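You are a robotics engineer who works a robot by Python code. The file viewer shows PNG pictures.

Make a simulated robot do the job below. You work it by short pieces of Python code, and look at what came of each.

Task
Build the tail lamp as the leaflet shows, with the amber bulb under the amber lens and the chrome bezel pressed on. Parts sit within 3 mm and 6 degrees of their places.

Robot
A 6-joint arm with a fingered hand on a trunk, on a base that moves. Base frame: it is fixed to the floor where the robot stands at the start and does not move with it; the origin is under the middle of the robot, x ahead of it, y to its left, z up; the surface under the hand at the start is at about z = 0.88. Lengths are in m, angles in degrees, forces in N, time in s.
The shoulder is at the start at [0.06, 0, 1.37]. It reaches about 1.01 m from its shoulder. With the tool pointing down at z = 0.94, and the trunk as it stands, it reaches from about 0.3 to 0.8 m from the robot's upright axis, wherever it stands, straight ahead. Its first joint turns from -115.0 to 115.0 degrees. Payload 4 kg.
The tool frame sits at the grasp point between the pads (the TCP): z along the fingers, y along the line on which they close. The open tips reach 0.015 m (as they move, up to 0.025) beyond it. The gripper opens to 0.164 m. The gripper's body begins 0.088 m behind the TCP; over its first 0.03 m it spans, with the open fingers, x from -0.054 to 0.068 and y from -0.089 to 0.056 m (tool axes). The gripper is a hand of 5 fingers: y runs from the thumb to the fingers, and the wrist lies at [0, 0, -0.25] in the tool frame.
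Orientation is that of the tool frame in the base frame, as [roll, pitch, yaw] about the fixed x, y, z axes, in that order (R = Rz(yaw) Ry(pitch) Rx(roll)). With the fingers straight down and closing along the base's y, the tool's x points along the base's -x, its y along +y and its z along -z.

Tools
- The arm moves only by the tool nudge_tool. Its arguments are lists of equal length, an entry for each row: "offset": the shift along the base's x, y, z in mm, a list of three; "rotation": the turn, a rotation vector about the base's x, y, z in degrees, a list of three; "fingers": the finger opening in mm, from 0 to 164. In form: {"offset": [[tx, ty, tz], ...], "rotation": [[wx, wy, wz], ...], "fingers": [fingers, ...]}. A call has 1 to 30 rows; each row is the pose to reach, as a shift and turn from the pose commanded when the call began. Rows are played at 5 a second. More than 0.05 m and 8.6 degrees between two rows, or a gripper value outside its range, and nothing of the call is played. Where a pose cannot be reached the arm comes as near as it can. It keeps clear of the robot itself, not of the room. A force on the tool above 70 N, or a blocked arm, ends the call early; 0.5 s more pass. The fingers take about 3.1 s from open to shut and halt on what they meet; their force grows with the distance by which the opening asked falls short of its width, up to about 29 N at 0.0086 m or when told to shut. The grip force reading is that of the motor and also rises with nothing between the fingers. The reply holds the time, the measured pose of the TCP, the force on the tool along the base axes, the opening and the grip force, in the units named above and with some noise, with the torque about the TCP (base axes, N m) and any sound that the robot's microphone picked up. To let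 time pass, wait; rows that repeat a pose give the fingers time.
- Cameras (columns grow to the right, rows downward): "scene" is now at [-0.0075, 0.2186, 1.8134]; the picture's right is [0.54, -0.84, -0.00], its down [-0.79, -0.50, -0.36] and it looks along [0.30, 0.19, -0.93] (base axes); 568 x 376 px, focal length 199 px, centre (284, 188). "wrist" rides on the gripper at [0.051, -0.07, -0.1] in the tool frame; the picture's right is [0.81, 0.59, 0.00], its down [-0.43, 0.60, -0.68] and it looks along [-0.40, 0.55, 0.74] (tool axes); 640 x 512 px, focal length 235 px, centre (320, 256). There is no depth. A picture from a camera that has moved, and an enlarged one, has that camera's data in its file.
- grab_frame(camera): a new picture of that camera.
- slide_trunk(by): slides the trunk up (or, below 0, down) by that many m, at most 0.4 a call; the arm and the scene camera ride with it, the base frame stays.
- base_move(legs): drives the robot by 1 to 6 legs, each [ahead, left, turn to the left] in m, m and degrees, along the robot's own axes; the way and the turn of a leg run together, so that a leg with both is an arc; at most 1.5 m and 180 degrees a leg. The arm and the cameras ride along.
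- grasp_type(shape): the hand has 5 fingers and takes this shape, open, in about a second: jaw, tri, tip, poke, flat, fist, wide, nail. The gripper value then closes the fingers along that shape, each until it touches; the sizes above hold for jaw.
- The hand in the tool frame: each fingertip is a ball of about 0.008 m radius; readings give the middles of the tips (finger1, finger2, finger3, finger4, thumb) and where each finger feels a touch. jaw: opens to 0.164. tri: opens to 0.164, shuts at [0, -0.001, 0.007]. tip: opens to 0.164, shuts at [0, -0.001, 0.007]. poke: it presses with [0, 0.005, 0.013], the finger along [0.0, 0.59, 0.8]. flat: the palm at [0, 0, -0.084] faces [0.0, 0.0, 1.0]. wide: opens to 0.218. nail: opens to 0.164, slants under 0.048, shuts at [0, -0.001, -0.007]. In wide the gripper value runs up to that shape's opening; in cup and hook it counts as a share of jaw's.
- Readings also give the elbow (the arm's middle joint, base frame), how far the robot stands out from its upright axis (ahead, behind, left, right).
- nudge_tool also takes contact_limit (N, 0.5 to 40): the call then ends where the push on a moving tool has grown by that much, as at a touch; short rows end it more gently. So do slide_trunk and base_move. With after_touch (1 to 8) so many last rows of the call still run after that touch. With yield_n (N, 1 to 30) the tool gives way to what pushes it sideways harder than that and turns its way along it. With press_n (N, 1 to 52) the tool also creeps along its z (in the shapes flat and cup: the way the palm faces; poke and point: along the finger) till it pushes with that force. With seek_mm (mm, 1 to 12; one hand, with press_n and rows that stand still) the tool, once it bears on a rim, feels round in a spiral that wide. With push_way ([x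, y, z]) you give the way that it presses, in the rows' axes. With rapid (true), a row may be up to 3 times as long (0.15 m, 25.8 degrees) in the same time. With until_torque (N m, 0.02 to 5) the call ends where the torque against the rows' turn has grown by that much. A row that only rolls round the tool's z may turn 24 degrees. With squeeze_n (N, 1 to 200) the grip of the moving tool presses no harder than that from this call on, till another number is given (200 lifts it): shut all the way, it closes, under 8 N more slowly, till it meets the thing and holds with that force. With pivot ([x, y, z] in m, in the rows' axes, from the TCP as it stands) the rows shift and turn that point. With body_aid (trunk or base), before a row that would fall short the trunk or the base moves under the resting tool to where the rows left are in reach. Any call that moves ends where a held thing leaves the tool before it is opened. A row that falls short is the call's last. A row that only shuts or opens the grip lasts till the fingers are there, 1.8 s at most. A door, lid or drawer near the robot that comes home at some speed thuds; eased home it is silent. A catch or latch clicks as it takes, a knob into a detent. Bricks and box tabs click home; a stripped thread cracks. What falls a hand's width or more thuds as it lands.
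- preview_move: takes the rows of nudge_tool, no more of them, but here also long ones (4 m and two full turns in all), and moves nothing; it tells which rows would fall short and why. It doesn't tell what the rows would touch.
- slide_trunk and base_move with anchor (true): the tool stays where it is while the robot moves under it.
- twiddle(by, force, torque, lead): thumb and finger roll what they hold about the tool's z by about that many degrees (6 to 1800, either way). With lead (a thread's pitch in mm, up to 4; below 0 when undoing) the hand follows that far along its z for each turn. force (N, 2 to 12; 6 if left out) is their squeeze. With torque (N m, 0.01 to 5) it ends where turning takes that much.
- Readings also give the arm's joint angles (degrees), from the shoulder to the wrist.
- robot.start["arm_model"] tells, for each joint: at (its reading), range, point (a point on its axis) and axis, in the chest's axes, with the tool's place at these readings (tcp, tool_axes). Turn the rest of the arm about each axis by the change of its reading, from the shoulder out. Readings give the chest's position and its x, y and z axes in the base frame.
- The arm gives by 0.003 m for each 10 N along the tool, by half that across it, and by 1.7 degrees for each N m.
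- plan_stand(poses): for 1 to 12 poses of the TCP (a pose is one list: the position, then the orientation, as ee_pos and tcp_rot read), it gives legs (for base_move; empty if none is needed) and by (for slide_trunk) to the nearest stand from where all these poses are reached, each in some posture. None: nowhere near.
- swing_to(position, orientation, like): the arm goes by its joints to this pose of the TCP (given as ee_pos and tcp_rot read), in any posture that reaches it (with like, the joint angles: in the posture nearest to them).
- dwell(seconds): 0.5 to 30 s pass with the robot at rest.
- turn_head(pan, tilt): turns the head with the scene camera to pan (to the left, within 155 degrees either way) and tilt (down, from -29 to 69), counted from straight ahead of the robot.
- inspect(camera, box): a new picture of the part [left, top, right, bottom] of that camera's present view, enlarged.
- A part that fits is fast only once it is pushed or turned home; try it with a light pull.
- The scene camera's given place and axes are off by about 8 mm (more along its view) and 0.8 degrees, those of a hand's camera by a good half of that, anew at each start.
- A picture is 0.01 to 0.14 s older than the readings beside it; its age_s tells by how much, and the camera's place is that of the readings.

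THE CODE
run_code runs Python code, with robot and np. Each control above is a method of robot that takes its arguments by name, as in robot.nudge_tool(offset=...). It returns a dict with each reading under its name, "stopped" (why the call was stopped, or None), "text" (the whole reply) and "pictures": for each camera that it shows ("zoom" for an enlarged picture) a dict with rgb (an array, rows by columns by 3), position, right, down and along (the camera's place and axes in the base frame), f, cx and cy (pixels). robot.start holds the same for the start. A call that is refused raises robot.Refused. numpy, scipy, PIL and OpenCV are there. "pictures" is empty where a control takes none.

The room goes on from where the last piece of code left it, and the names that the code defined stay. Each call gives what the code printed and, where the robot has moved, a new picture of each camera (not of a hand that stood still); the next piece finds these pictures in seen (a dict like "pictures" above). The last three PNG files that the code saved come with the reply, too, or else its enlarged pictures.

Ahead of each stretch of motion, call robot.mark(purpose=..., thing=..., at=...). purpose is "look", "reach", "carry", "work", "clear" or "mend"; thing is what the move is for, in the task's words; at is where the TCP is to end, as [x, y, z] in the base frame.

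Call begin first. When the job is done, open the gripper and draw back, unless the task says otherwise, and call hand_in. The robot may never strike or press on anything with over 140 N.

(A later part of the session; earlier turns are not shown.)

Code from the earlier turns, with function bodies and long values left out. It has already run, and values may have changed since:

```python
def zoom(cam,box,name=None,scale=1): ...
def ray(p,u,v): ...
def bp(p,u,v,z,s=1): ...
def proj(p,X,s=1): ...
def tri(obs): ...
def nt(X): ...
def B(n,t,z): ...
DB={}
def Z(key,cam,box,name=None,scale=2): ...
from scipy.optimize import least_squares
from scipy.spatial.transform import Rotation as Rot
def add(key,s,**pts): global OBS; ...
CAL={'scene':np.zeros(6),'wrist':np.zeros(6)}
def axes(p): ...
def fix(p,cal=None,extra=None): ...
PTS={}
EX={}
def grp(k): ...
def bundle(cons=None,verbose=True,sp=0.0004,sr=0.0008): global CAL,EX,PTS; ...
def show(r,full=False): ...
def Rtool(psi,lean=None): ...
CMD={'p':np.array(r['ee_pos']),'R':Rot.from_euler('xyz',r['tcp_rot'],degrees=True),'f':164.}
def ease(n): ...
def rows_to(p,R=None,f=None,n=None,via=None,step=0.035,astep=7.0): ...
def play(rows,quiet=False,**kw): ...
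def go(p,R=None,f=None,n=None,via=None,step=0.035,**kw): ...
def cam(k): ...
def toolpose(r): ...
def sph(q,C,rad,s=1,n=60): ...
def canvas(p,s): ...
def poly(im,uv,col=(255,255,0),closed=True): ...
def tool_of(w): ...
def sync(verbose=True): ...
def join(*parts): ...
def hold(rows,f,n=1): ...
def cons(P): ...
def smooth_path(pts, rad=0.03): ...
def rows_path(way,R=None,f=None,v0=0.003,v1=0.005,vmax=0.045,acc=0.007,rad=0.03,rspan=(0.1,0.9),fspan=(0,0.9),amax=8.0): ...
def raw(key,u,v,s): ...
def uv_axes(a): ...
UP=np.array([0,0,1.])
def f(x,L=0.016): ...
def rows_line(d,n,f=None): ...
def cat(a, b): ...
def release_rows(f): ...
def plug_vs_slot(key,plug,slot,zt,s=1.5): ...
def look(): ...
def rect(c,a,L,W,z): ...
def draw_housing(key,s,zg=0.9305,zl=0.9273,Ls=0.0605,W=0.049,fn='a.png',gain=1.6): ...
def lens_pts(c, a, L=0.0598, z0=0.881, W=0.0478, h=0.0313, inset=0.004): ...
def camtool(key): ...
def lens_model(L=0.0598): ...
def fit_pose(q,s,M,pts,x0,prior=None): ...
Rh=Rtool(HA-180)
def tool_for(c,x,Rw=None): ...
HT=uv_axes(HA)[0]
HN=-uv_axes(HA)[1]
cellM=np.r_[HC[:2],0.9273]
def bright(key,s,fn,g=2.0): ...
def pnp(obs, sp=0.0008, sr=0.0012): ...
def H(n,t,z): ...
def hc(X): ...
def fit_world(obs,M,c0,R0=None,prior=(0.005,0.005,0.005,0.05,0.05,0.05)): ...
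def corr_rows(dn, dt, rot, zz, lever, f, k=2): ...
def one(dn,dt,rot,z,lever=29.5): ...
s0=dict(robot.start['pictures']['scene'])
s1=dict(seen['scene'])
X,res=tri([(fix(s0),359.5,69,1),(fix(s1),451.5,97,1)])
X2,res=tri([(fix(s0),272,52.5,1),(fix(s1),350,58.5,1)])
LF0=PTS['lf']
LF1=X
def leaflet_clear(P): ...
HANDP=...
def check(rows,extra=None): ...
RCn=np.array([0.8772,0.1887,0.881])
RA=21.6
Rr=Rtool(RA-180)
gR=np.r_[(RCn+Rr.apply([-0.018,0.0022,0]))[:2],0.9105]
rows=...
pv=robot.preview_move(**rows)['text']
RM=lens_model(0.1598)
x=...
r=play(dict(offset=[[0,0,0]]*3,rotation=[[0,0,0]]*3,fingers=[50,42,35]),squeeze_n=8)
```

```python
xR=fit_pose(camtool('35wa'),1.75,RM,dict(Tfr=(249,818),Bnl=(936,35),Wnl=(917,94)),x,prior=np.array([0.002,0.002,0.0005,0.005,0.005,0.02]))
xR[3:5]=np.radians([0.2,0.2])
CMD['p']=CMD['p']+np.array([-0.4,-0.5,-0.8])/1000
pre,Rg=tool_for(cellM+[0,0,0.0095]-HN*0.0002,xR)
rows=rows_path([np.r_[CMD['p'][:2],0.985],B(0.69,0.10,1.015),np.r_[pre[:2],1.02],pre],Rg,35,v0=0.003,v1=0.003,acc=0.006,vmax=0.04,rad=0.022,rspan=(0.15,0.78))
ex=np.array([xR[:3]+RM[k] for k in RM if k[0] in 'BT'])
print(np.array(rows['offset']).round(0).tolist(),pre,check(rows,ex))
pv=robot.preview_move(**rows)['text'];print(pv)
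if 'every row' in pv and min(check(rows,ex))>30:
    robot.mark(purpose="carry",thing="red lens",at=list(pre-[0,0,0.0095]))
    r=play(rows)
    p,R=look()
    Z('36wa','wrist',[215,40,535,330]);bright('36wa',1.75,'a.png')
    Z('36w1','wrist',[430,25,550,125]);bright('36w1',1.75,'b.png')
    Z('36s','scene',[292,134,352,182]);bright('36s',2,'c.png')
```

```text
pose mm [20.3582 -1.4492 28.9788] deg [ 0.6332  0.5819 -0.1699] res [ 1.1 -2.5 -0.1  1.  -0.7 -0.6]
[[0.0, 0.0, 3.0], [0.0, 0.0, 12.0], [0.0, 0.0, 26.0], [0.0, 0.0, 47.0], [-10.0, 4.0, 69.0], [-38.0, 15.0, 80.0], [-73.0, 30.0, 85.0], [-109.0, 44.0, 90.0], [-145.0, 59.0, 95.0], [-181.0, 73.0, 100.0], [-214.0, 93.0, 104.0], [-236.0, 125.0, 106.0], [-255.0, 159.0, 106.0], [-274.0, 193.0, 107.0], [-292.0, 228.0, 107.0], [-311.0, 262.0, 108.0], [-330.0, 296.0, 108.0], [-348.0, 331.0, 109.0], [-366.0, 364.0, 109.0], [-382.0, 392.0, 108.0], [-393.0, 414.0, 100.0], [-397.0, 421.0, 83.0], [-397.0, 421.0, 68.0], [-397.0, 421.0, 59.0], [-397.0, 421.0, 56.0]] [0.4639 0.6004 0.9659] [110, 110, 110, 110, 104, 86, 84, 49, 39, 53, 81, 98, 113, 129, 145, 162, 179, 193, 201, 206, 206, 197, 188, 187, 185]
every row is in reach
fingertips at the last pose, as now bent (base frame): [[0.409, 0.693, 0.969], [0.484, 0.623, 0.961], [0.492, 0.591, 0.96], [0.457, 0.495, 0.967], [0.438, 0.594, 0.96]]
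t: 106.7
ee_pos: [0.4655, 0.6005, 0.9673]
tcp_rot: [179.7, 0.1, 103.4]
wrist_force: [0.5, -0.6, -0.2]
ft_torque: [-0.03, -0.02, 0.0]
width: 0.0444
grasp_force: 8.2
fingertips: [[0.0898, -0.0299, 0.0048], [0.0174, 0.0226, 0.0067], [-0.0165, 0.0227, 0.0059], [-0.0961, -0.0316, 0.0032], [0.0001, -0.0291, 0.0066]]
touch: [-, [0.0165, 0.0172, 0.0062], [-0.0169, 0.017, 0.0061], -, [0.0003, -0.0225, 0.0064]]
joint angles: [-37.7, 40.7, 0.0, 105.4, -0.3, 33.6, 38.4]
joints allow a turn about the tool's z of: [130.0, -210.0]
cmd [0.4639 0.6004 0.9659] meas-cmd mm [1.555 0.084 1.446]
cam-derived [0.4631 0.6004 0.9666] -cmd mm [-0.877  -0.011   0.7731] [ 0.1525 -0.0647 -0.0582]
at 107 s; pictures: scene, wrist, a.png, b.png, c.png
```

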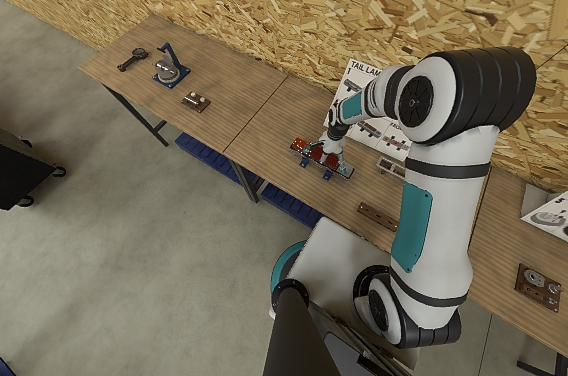

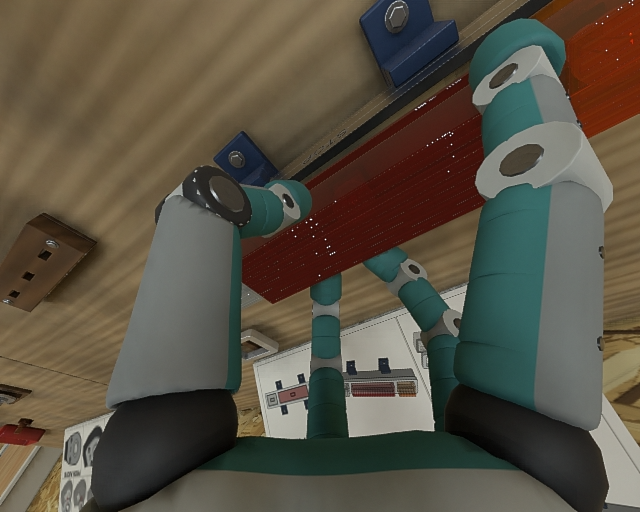

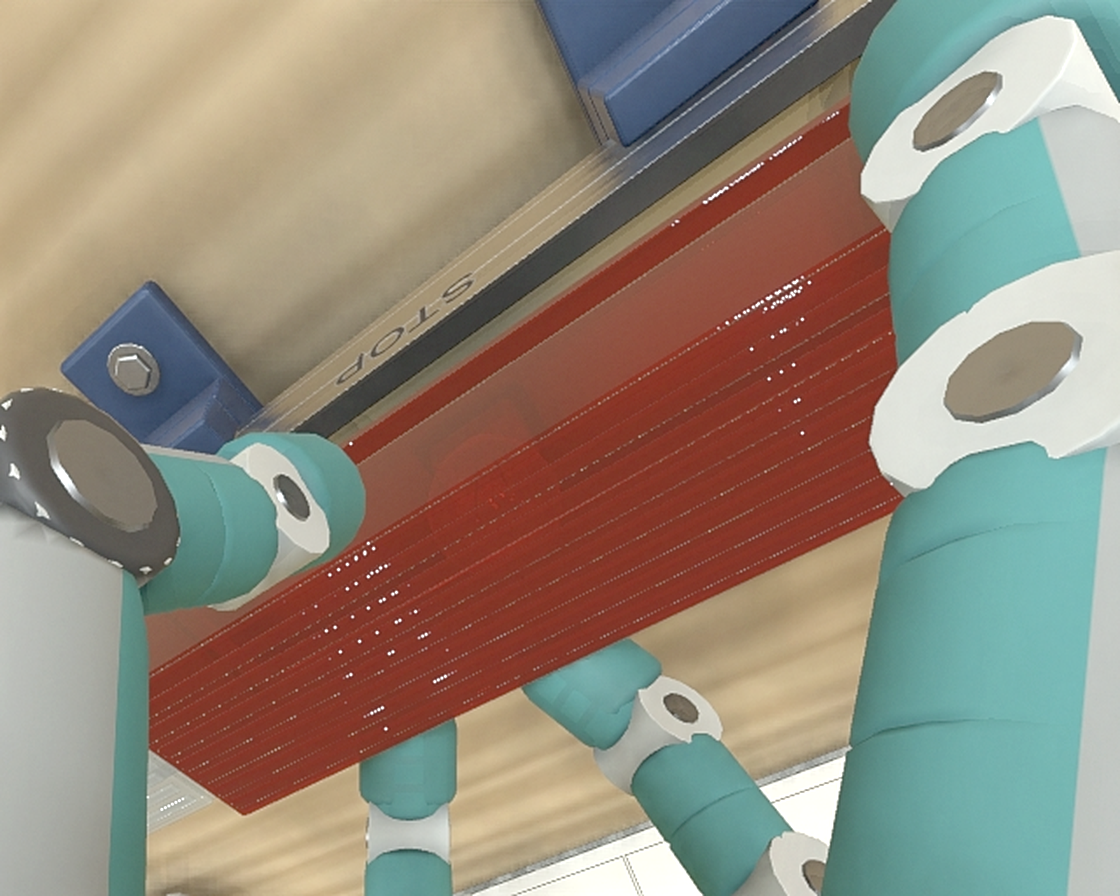

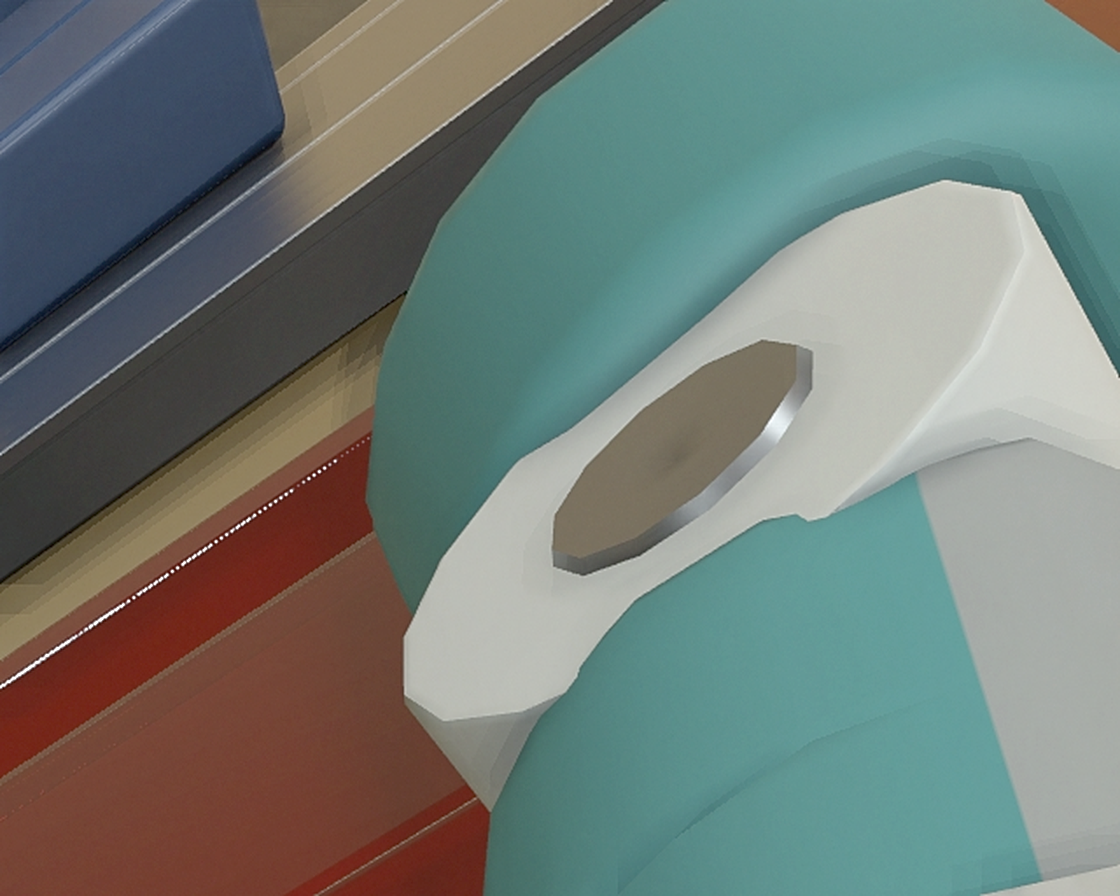

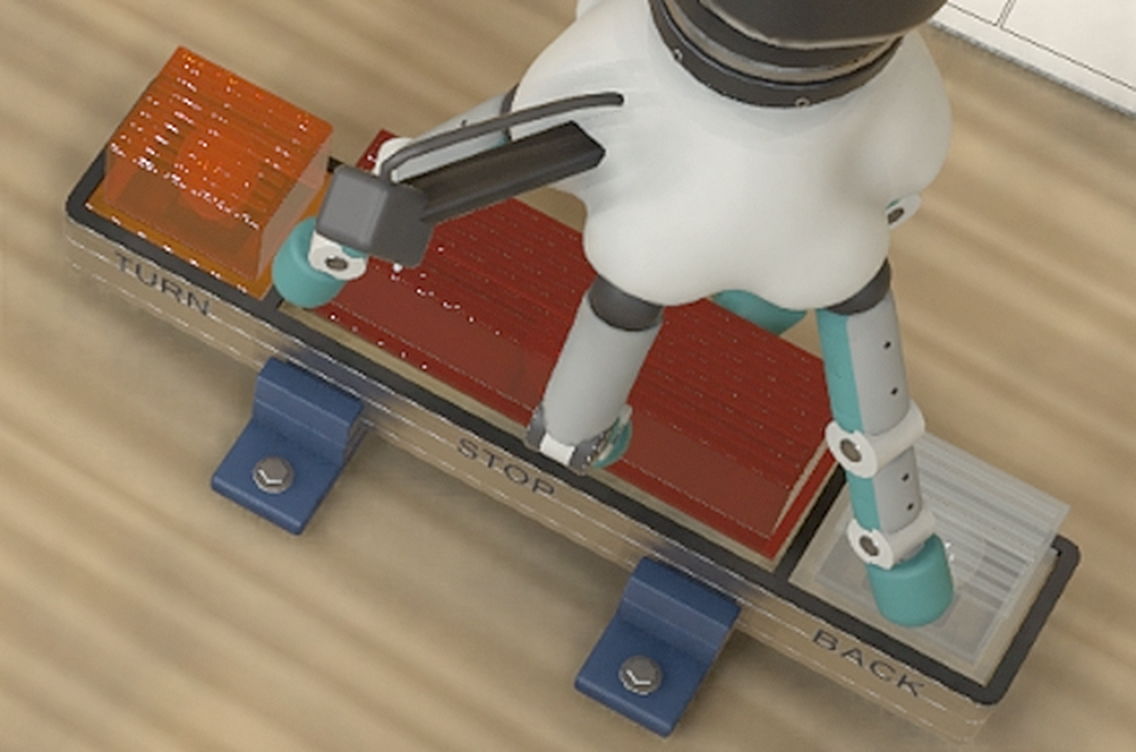

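```python
Z('36s1','scene',[324,156,344,176]);bright('36s1',2,'a.png')
Z('36s2','scene',[298,140,320,160]);bright('36s2',2,'b.png')
Z('36w2','wrist',[350,0,470,96]);bright('36w2',1.5,'c.png')
```

```text
at 107 s; pictures: a.png, b.png, c.png
```

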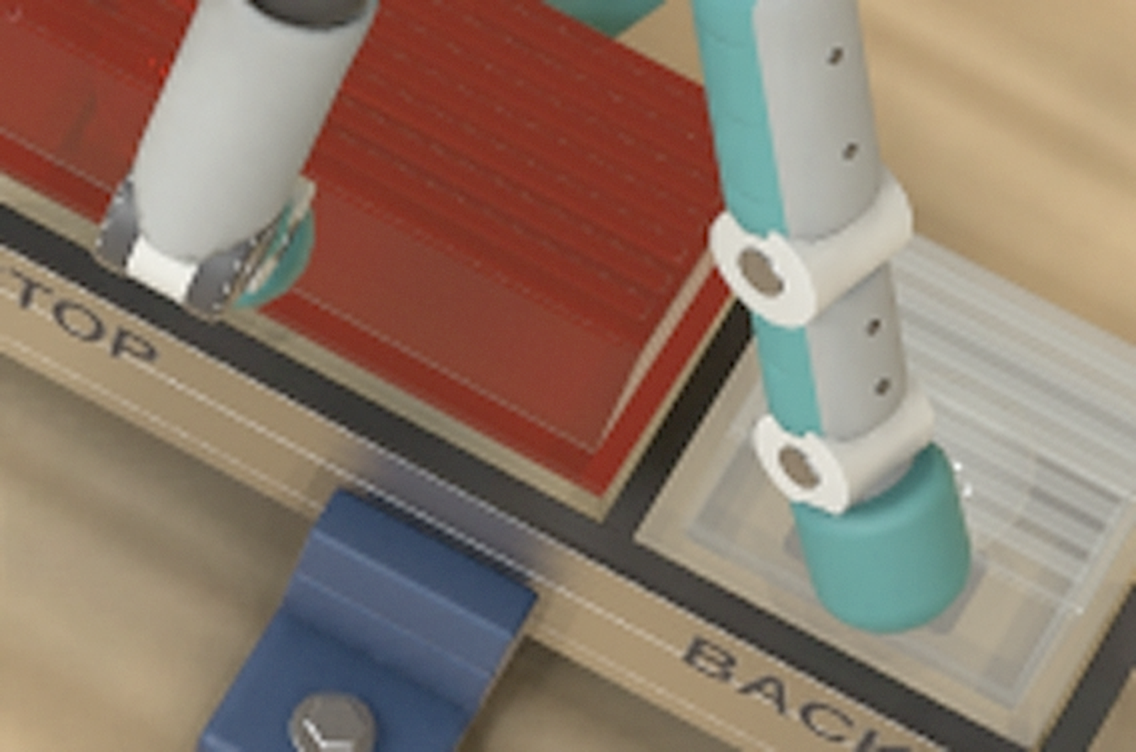

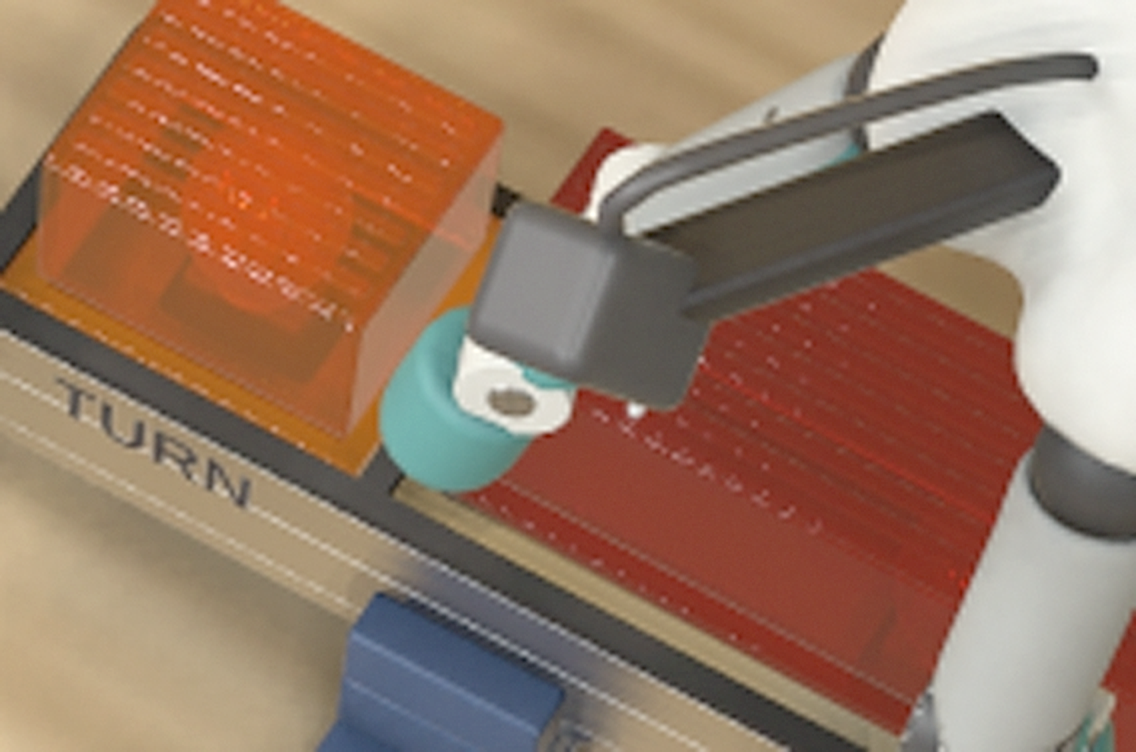

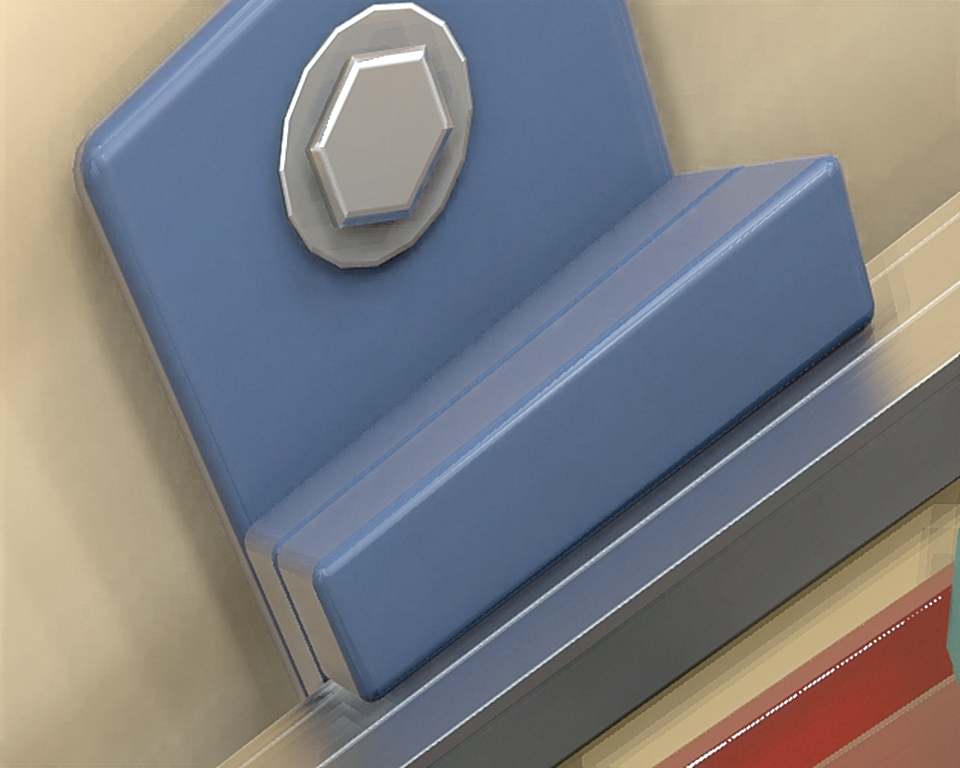

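```python
def joint_fit(obs,M,c0,R0=None,prior=(0.005,0.005,0.005,0.05,0.05,0.05),x0=None,ret=False):
    # obs: (key, scale, sigma, what, (u,v)); what: world point, (A,B) world line, name or (name,name) of the part
    R0=Rh if R0 is None else R0
    G=sorted({grp(o[0]) for o in obs})
    def f(x):
        R=(Rot.from_rotvec(x[3:6])*R0).as_matrix();res=[]
        cams={}
        for k,s,w,wh,uv in obs:
            if k not in cams: i=G.index(grp(k));cams[k]=fix(DB[k],CAL,x[6+6*i:12+6*i])
            g=lambda a:(c0+x[:3]+R@M[a]) if isinstance(a,str) else a
            uv=np.array(uv)/s
            if isinstance(wh,tuple):
                a,b=proj(cams[k],g(wh[0])),proj(cams[k],g(wh[1]));d=(b-a)/np.linalg.norm(b-a)
                res.append([((uv-a)[0]*d[1]-(uv-a)[1]*d[0])/w])
            else: res.append((proj(cams[k],g(wh))-uv)/w)
        return np.r_[np.concatenate(res),x[:6]/np.array(prior),x[6:]/np.tile([0.0009]*3+[0.0012]*3,len(G))]
    sol=least_squares(f,np.zeros(6+6*len(G)),x_scale=0.001,loss='soft_l1');x=sol.x
    for i,g in enumerate(G): EX[g]=x[6+6*i:12+6*i]
    sd=np.sqrt(np.diag(np.linalg.inv(sol.jac.T@sol.jac)))[:6]
    print('offset n,t,z mm',np.array([x[:3]@HN,x[:3]@HT,x[2]])*1000,'rot about n,t,z',np.degrees([x[3:6]@HN,x[3:6]@HT,x[5]]),'\nsd',sd[:3]*1000,np.degrees(sd[3:]),'\nres',np.round(sol.fun[:-len(x)],1),'\nextra',{g:np.round(EX[g][:3]*1000,1) for g in G})
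    return x[:6]
zg=0.9305
gN=(H(-24.8,-80,zg),H(-24.8,80,zg))
o=[('36wa',1.75,1.0,PTS['boltNR'],(132,368)),('36w2',1.5,4,PTS['boltNL'],(381,136)),
('36w1',1.75,1.5,gN,(0,584)),('36w1',1.75,1.5,gN,(405,293)),('36wa',1.75,0.7,gN,(328,440)),('36w2',1.5,1.5,gN,(566,767)),
('36w1',1.75,1.5,('Bnl','Bnr'),(0,659)),('36w1',1.75,1.5,('Bnl','Bnr'),(372,408)),('36wa',1.75,0.7,('Bnl','Bnr'),(345,440)),
('36w1',1.75,2,('Wnl','Wnr'),(0,775)),('36w1',1.75,2,('Wnl','Wnr'),(372,532)),
('36wa',1.75,1,('Tnl','Tnr'),(150,677)),('36wa',1.75,1,('Tnl','Tnr'),(888,227)),('36wa',1.75,1,('Tfl','Tfr'),(893,511)),('36wa',1.75,1,'Tfr',(244,816)),
('36s',2,1,PTS['boltNL'],(272,475)),('36s',2,1,PTS['boltNR'],(641,676)),
('36s1',2,1.5,H(-24.8,-80.45,zg),(600,521)),('36s1',2,1.5,H(-24.8,-85.3,zg),(636,538)),('36s2',2,1.5,H(-24.8,80.45,zg),(394,497)),('36s2',2,1.5,H(-24.8,85.3,zg),(361,479)),
('36s1',2,1.5,'Bnr',(601,497)),('36s1',2,2,'Wnr',(596,452)),('36s1',2,3,'Tnr',(648,345)),('36s1',2,1.5,('Bnl','Bnr'),(0,171)),('36s1',2,1.5,('Tfl','Tfr'),(697,88)),('36s1',2,1.5,('Ffr','Fnr'),(735,296)),
('36s2',2,1.5,'Tfl',(604,127)),('36s2',2,1.5,('Bnl','Bnr'),(465,493)),('36s2',2,1.5,('Tfl','Tfr'),(1015,345))]
x=joint_fit(o,RM,cellM)
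```

```text
offset n,t,z mm [-1.0769  0.2195 10.5947] rot about n,t,z [-0.9546 -0.0466 -1.2761] 
sd [0.3279 0.3413 0.6905] [0.4513 0.4154 0.2386] 
res [ 1.2  1.4 -0.9 -0.8  0.5  0.3 -0.4 -1.9 -1.   0.2 -0.4 -0.1  0.9  0.1
 -0.7  0.3 -0.3 -0.1  1.4 -0.1  0.7 -0.8  1.4  0.3  0.   0.3 -1.5 -1.1
 -0.3 -0.3  0.9  0.9 -0.1  1.1 -0.8  1.4 -0.3 -0.5  0.9 -0.7 -0.3  1.8
 -0.3] 
extra {'36s': array([-0.3, -0. ,  0.5]), '36w': array([ 1.1, -0.6,  0.1])}
at 107 s; pictures: none, as the robot has not moved
```

```python
def corr(dn,dt,rot,z,lever):
    w=rot[0]*HN+rot[1]*HT+rot[2]*UP;lv=lever[0]*HN+lever[1]*HT+lever[2]*UP
    return (dn*HN+dt*HT-np.cross(np.radians(w),lv)+[0,0,-z]).round(3).tolist(),w.round(3).tolist()
def rows_of(st,f): return dict(offset=[s[0] for s in st],rotation=[s[1] for s in st],fingers=[float(f)]*len(st))
LV=(-1.4,20.4,-29)
st=[corr(0.8*k,-0.2*k,(0.8*k,0,1.15*k),z,LV) for k,z in ((0.5,1.5),(1,3.8),(1,5.5))]
r=play(rows_of(st,35))
p,R=look()
Z('37wa','wrist',[215,40,535,330]);bright('37wa',1.75,'a.png')
Z('37s1','scene',[324,156,344,176]);bright('37s1',2,'b.png')
Z('37s2','scene',[298,140,320,160]);bright('37s2',2,'c.png')
```

```text
t: 107.7
ee_pos: [0.4648, 0.6, 0.9603]
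tcp_rot: [179.9, -0.6, 104.4]
wrist_force: [-0.7, -0.3, 0.8]
ft_torque: [-0.07, -0.01, -0.08]
width: 0.0444
grasp_force: 8.1
fingertips: [[0.0898, -0.0299, 0.0048], [0.0174, 0.0226, 0.0067], [-0.0169, 0.0223, 0.0063], [-0.0946, -0.0323, 0.0032], [0.0001, -0.0291, 0.0066]]
touch: [[0.088, -0.0223, -0.0013], [0.0173, 0.0163, 0.006], [-0.0174, 0.0165, 0.006], [-0.0907, -0.0227, -0.0001], [-0.0006, -0.0226, 0.0063]]
joint angles: [-37.4, 41.4, 0.0, 105.4, 0.9, 32.7, 36.2]
joints allow a turn about the tool's z of: [130.0, -210.0]
cmd [0.4653 0.6001 0.9601] meas-cmd mm [-0.456 -0.141  0.231]
cam-derived [0.465  0.6022 0.9604] -cmd mm [-0.3045  2.0984  0.2936] [-0.102   0.0818 -0.201 ]
at 108 s; pictures: scene, wrist, a.png, b.png, c.png
```

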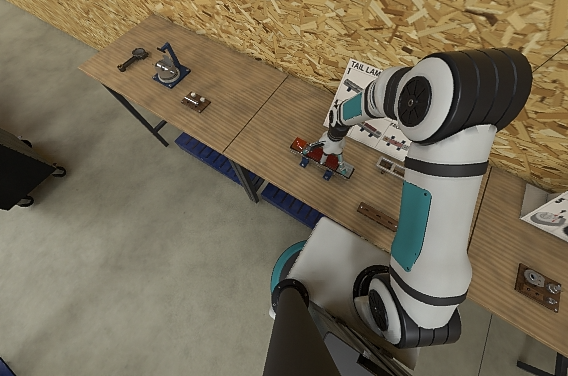

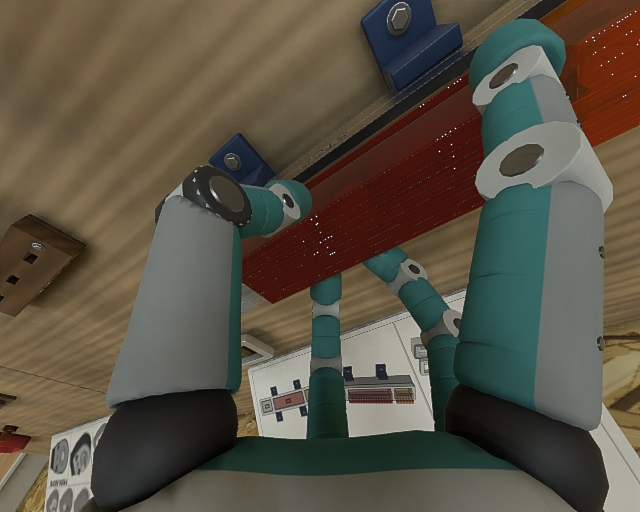

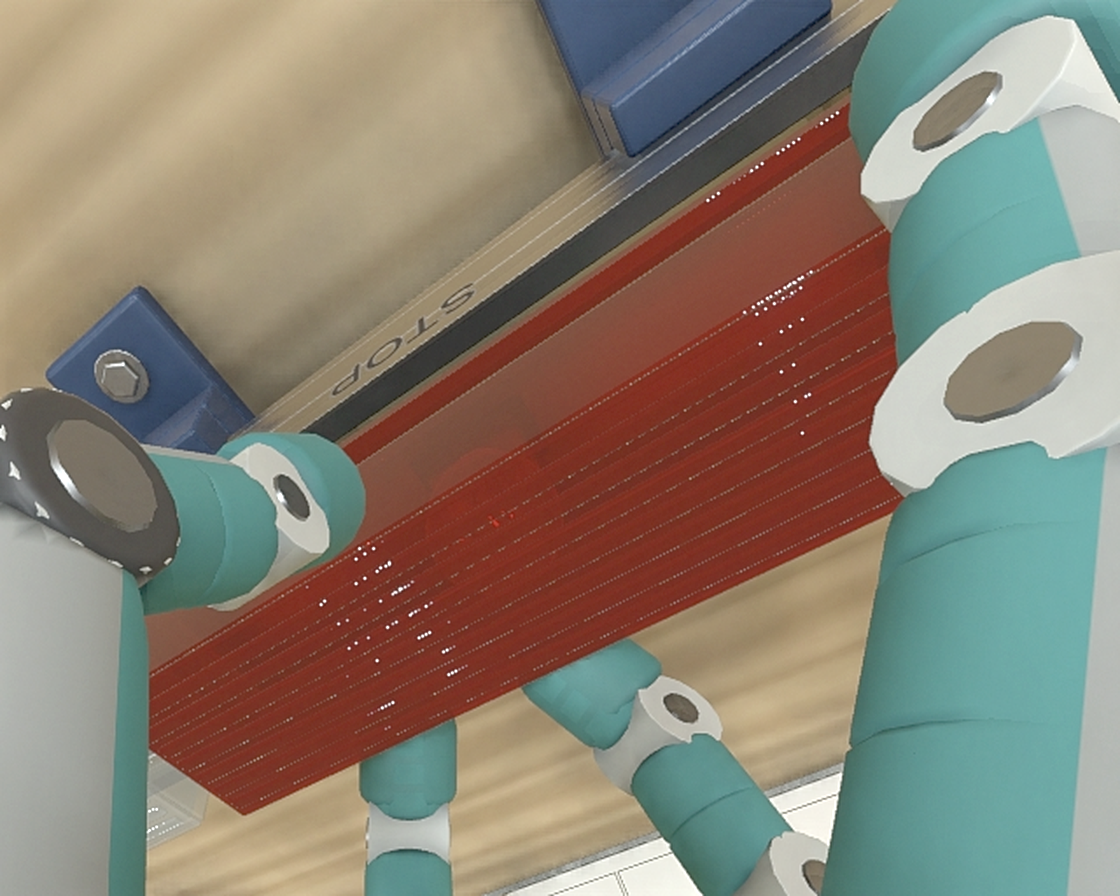

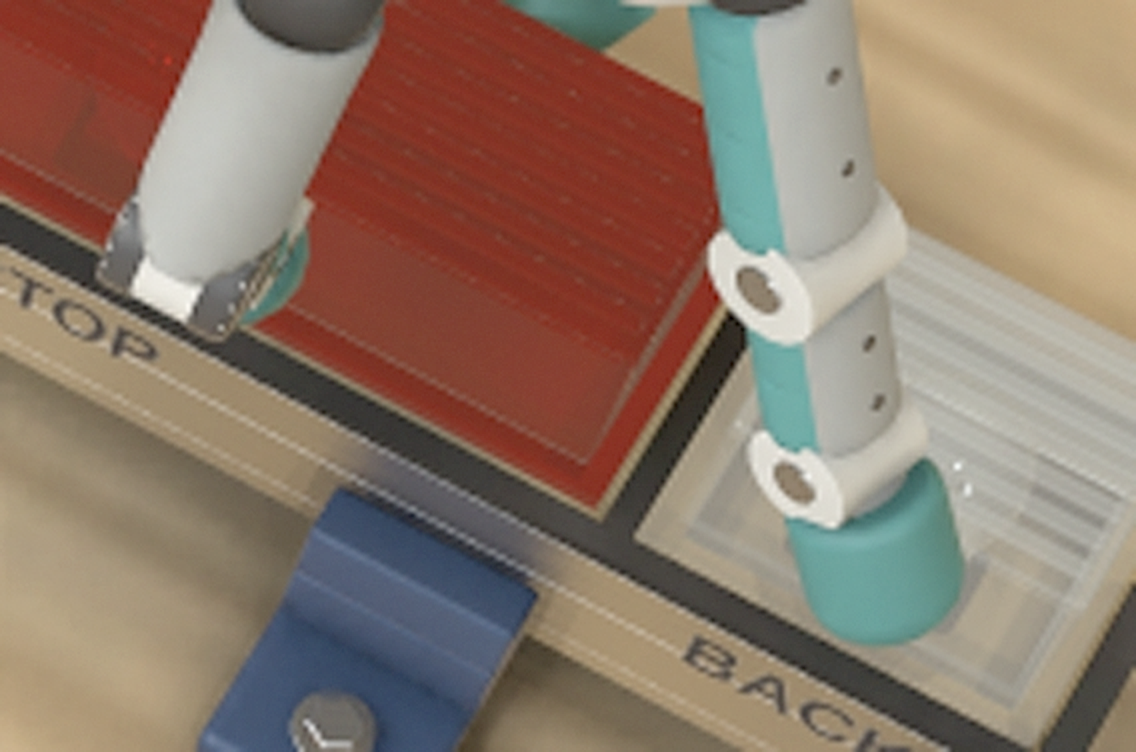

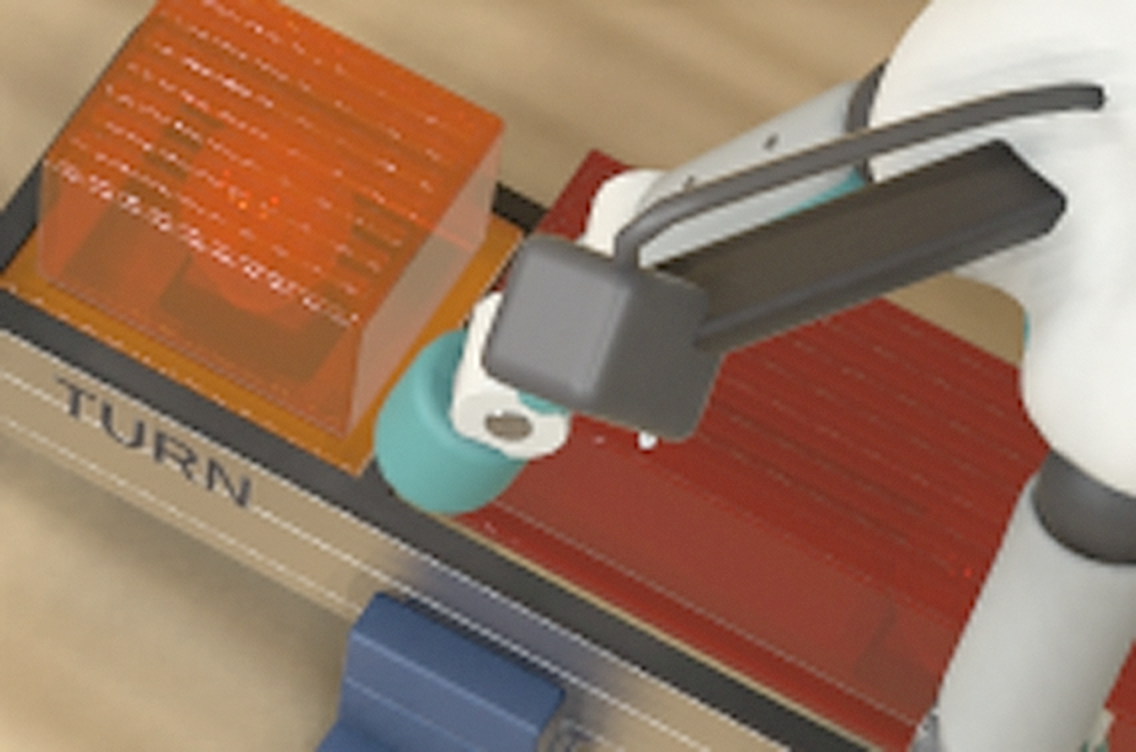

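```python
Z('37w2','wrist',[350,0,470,96]);bright('37w2',1.5,'a.png')
Z('37w3','wrist',[290,125,400,200]);bright('37w3',1.5,'b.png')
```

```text
at 108 s; pictures: a.png, b.png
```

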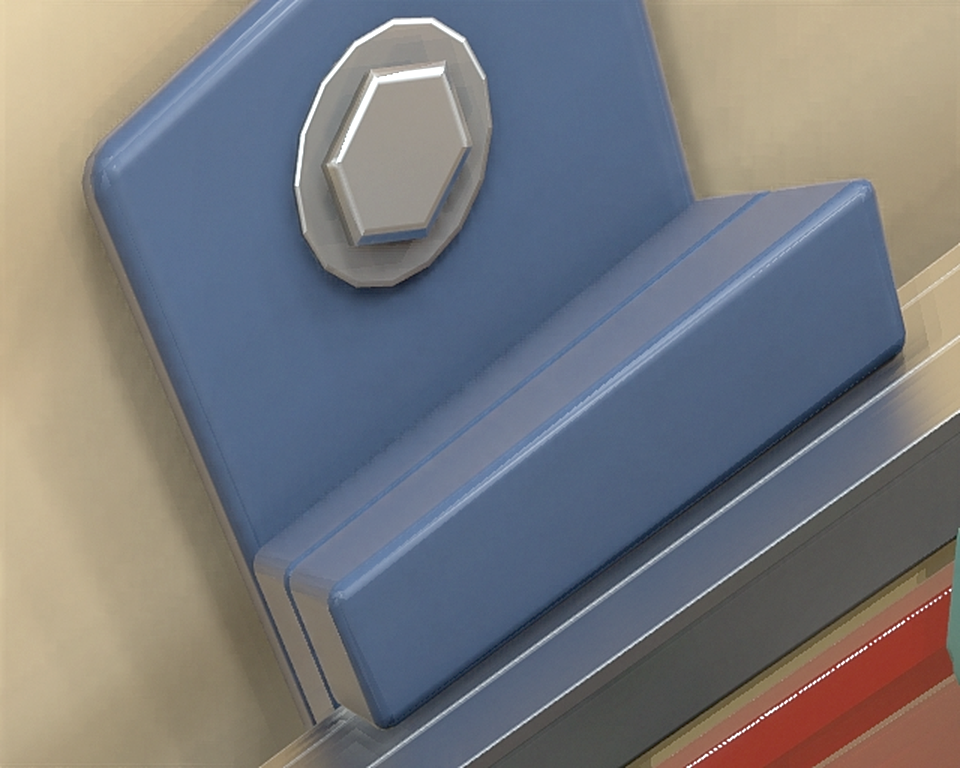

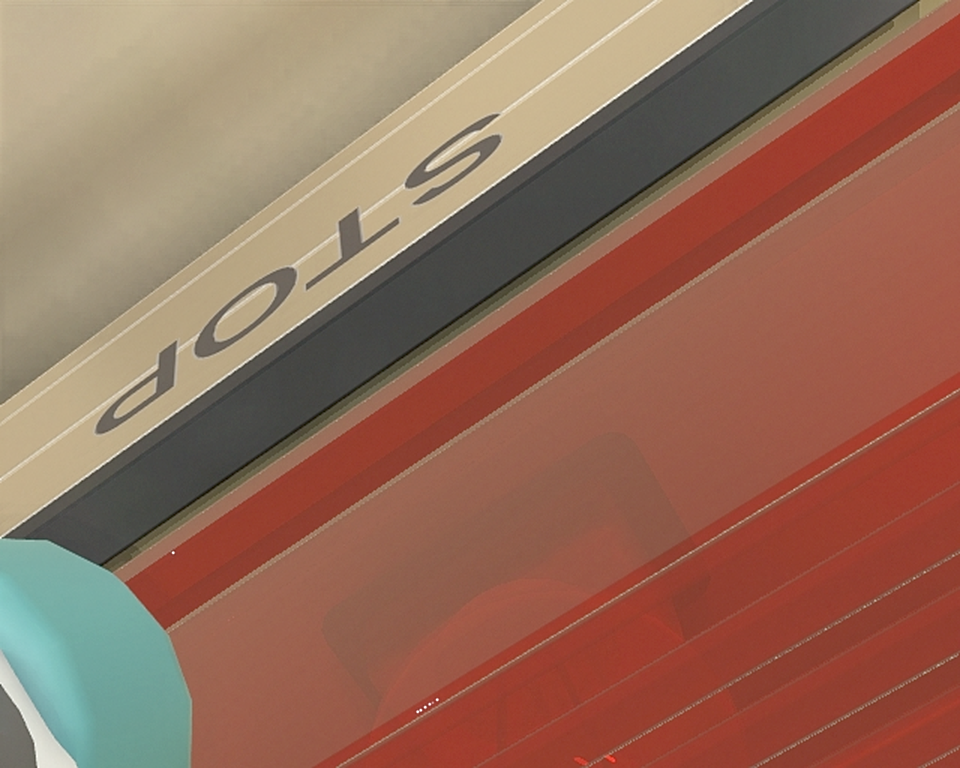

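```python
o=[('37wa',1.75,1.0,PTS['boltNR'],(121,378)),('37w2',1.5,4,PTS['boltNL'],(399,153)),
('37w2',1.5,1.0,gN,(634,767)),('37w2',1.5,1.0,gN,(958,536)),('37w3',1.5,1.0,gN,(104,567)),('37w3',1.5,1.0,gN,(918,0)),
('37w2',1.5,1.0,('Bnl','Bnr'),(655,767)),('37w2',1.5,1.0,('Bnl','Bnr'),(953,563)),('37w3',1.5,1.0,('Bnl','Bnr'),(113,574)),('37w3',1.5,1.0,('Bnl','Bnr'),(944,0)),
('37w3',1.5,2,('Wnl','Wnr'),(170,629)),('37w3',1.5,2,('Wnl','Wnr'),(959,104)),
('37wa',1.75,1,('Tnl','Tnr'),(150,677)),('37wa',1.75,1,('Tnl','Tnr'),(888,227)),('37wa',1.75,1,('Tfl','Tfr'),(893,511)),('37wa',1.75,1,'Tfr',(244,816)),
('37s1',2,1.5,H(-24.8,-80.45,zg),(599,521)),('37s1',2,1.5,H(-24.8,-85.3,zg),(636,538)),('37s2',2,1.5,H(-24.8,85.3,zg),(360,479)),
('37s1',2,1.5,'Bnr',(595,510)),('37s1',2,2,'Wnr',(587,465)),('37s1',2,3,'Tnr',(638,362)),('37s1',2,1.5,('Bnl','Bnr'),(0,192)),('37s1',2,1.5,('Tfl','Tfr'),(700,106)),('37s1',2,1.5,('Ffr','Fnr'),(723,305)),
('37s2',2,1.5,'Tfl',(594,148)),('37s2',2,1.5,('Bnl','Bnr'),(880,749)),('37s2',2,1.5,('Tfl','Tfr'),(1020,366))]
x=joint_fit(o,RM,cellM)
```

```text
offset n,t,z mm [-0.6486  0.9015  4.7366] rot about n,t,z [-0.2403  0.1643 -0.2175] 
sd [0.2464 0.3327 0.5929] [0.3916 0.3733 0.1784] 
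res [ 0.1 -0.2 -1.2 -0.9 -3.1  0.5 -0.2  1.3  0.1  0.3 -0.2 -2.4  1.3  1.3
 -0.1 -0.6  0.2 -0.5 -0.1  1.6  0.1 -0.1  0.  -0.2 -0.6  0.6 -0.1  0.3
  0.5  0.   0.6 -0.2  0.2  0.8 -1.3  0.  -0.9  1.3] 
extra {'37s': array([-0.1,  0. ,  0.2]), '37w': array([-0.1, -1.6,  0.3])}
at 108 s; pictures: none, as the robot has not moved
```

```python
st=[corr(0.35,-0.6,(0.15,0,0.15),z,LV) for z in (0.3,1.3,2.8,4.3,5.6,6.8)]
r=play(rows_of(st,35),contact_limit=5,squeeze_n=6)
p,R=look()
Z('38w3','wrist',[290,60,480,200]);bright('38w3',1.5,'a.png')
Z('38s1','scene',[324,156,344,176]);bright('38s1',2,'b.png')
Z('38s2','scene',[298,140,320,160]);bright('38s2',2,'c.png')
```

```text
t: 109.3
ee_pos: [0.4663, 0.5993, 0.9585]
tcp_rot: [179.5, -0.7, 104.8]
wrist_force: [-2.5, 0.4, 1.7]
ft_torque: [-0.11, -0.01, -0.16]
width: 0.0442
grasp_force: 6.3
fingertips: [[0.0901, -0.0296, 0.0059], [0.0183, 0.0224, 0.0045], [-0.0169, 0.0223, 0.0063], [-0.0949, -0.0329, 0.0024], [-0.0003, -0.0295, 0.0069]]
touch: [[0.0868, -0.022, -0.0008], [0.0179, 0.0159, 0.0042], [-0.0175, 0.0162, 0.0054], [-0.0907, -0.0252, -0.0032], [-0.0003, -0.0233, 0.0064]]
joint angles: [-37.3, 41.5, 0.0, 105.5, 0.6, 32.1, 36.1]
joints allow a turn about the tool's z of: [130.0, -200.0]
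stopped in row 5: the force on the tool changed by as much as was asked; the commanded pose now lies on the row's line, as far along as the tool got
cmd [0.4663 0.5993 0.9585] meas-cmd mm [0. 0. 0.]
cam-derived [0.4664 0.599  0.9598] -cmd mm [ 0.0814 -0.2707  1.2926] [-0.0692 -0.0392 -0.0742]
at 109 s; pictures: scene, wrist, a.png, b.png, c.png
```

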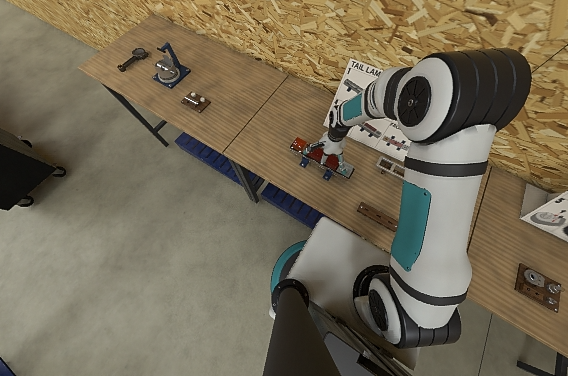

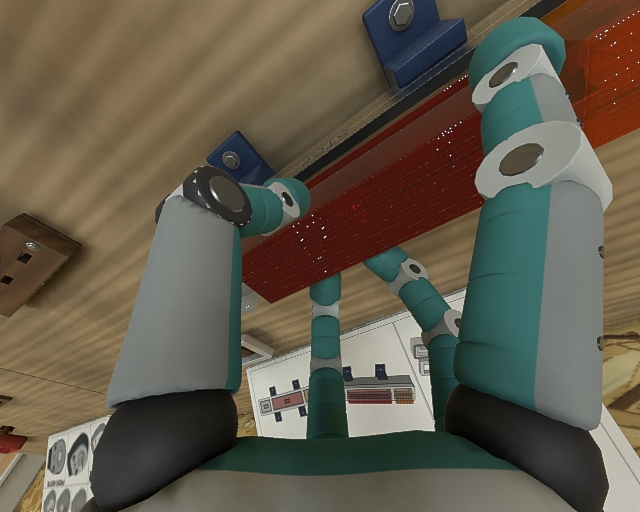

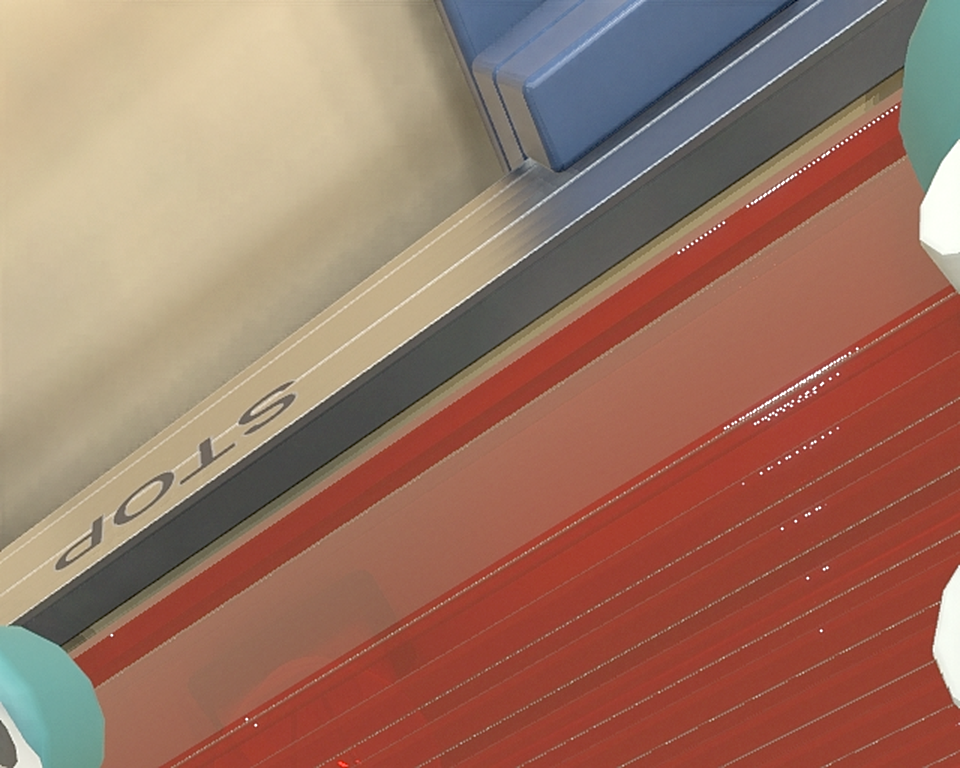

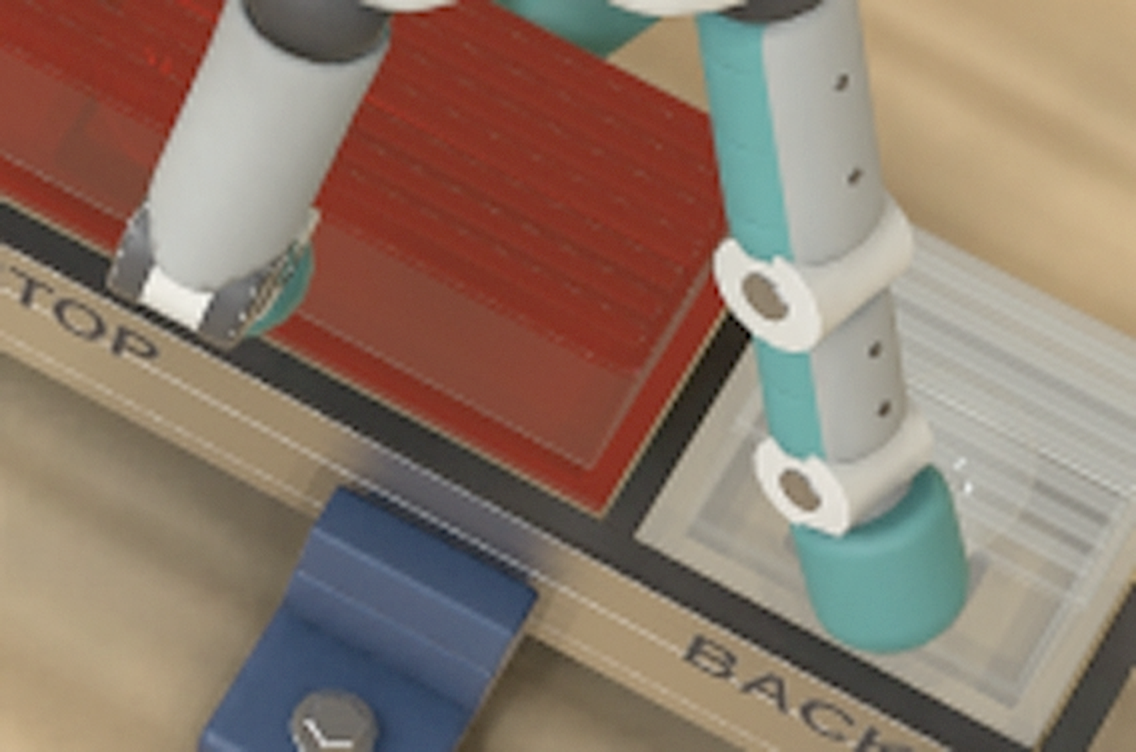

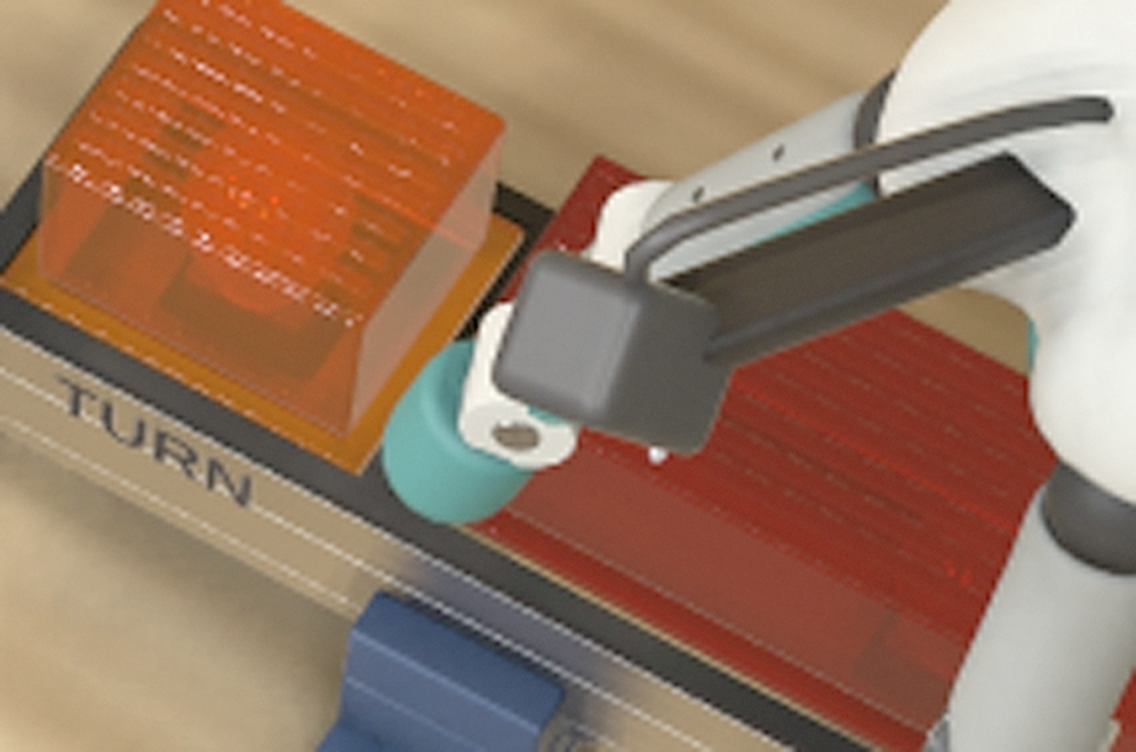

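```python
Z('38wa','wrist',[215,40,535,330]);bright('38wa',1.75,'a.png')
Z('38w2','wrist',[350,0,470,96]);bright('38w2',1.5,'b.png')
Z('38w4','wrist',[290,125,400,200]);bright('38w4',1.5,'c.png')
```

```text
at 109 s; pictures: a.png, b.png, c.png
```

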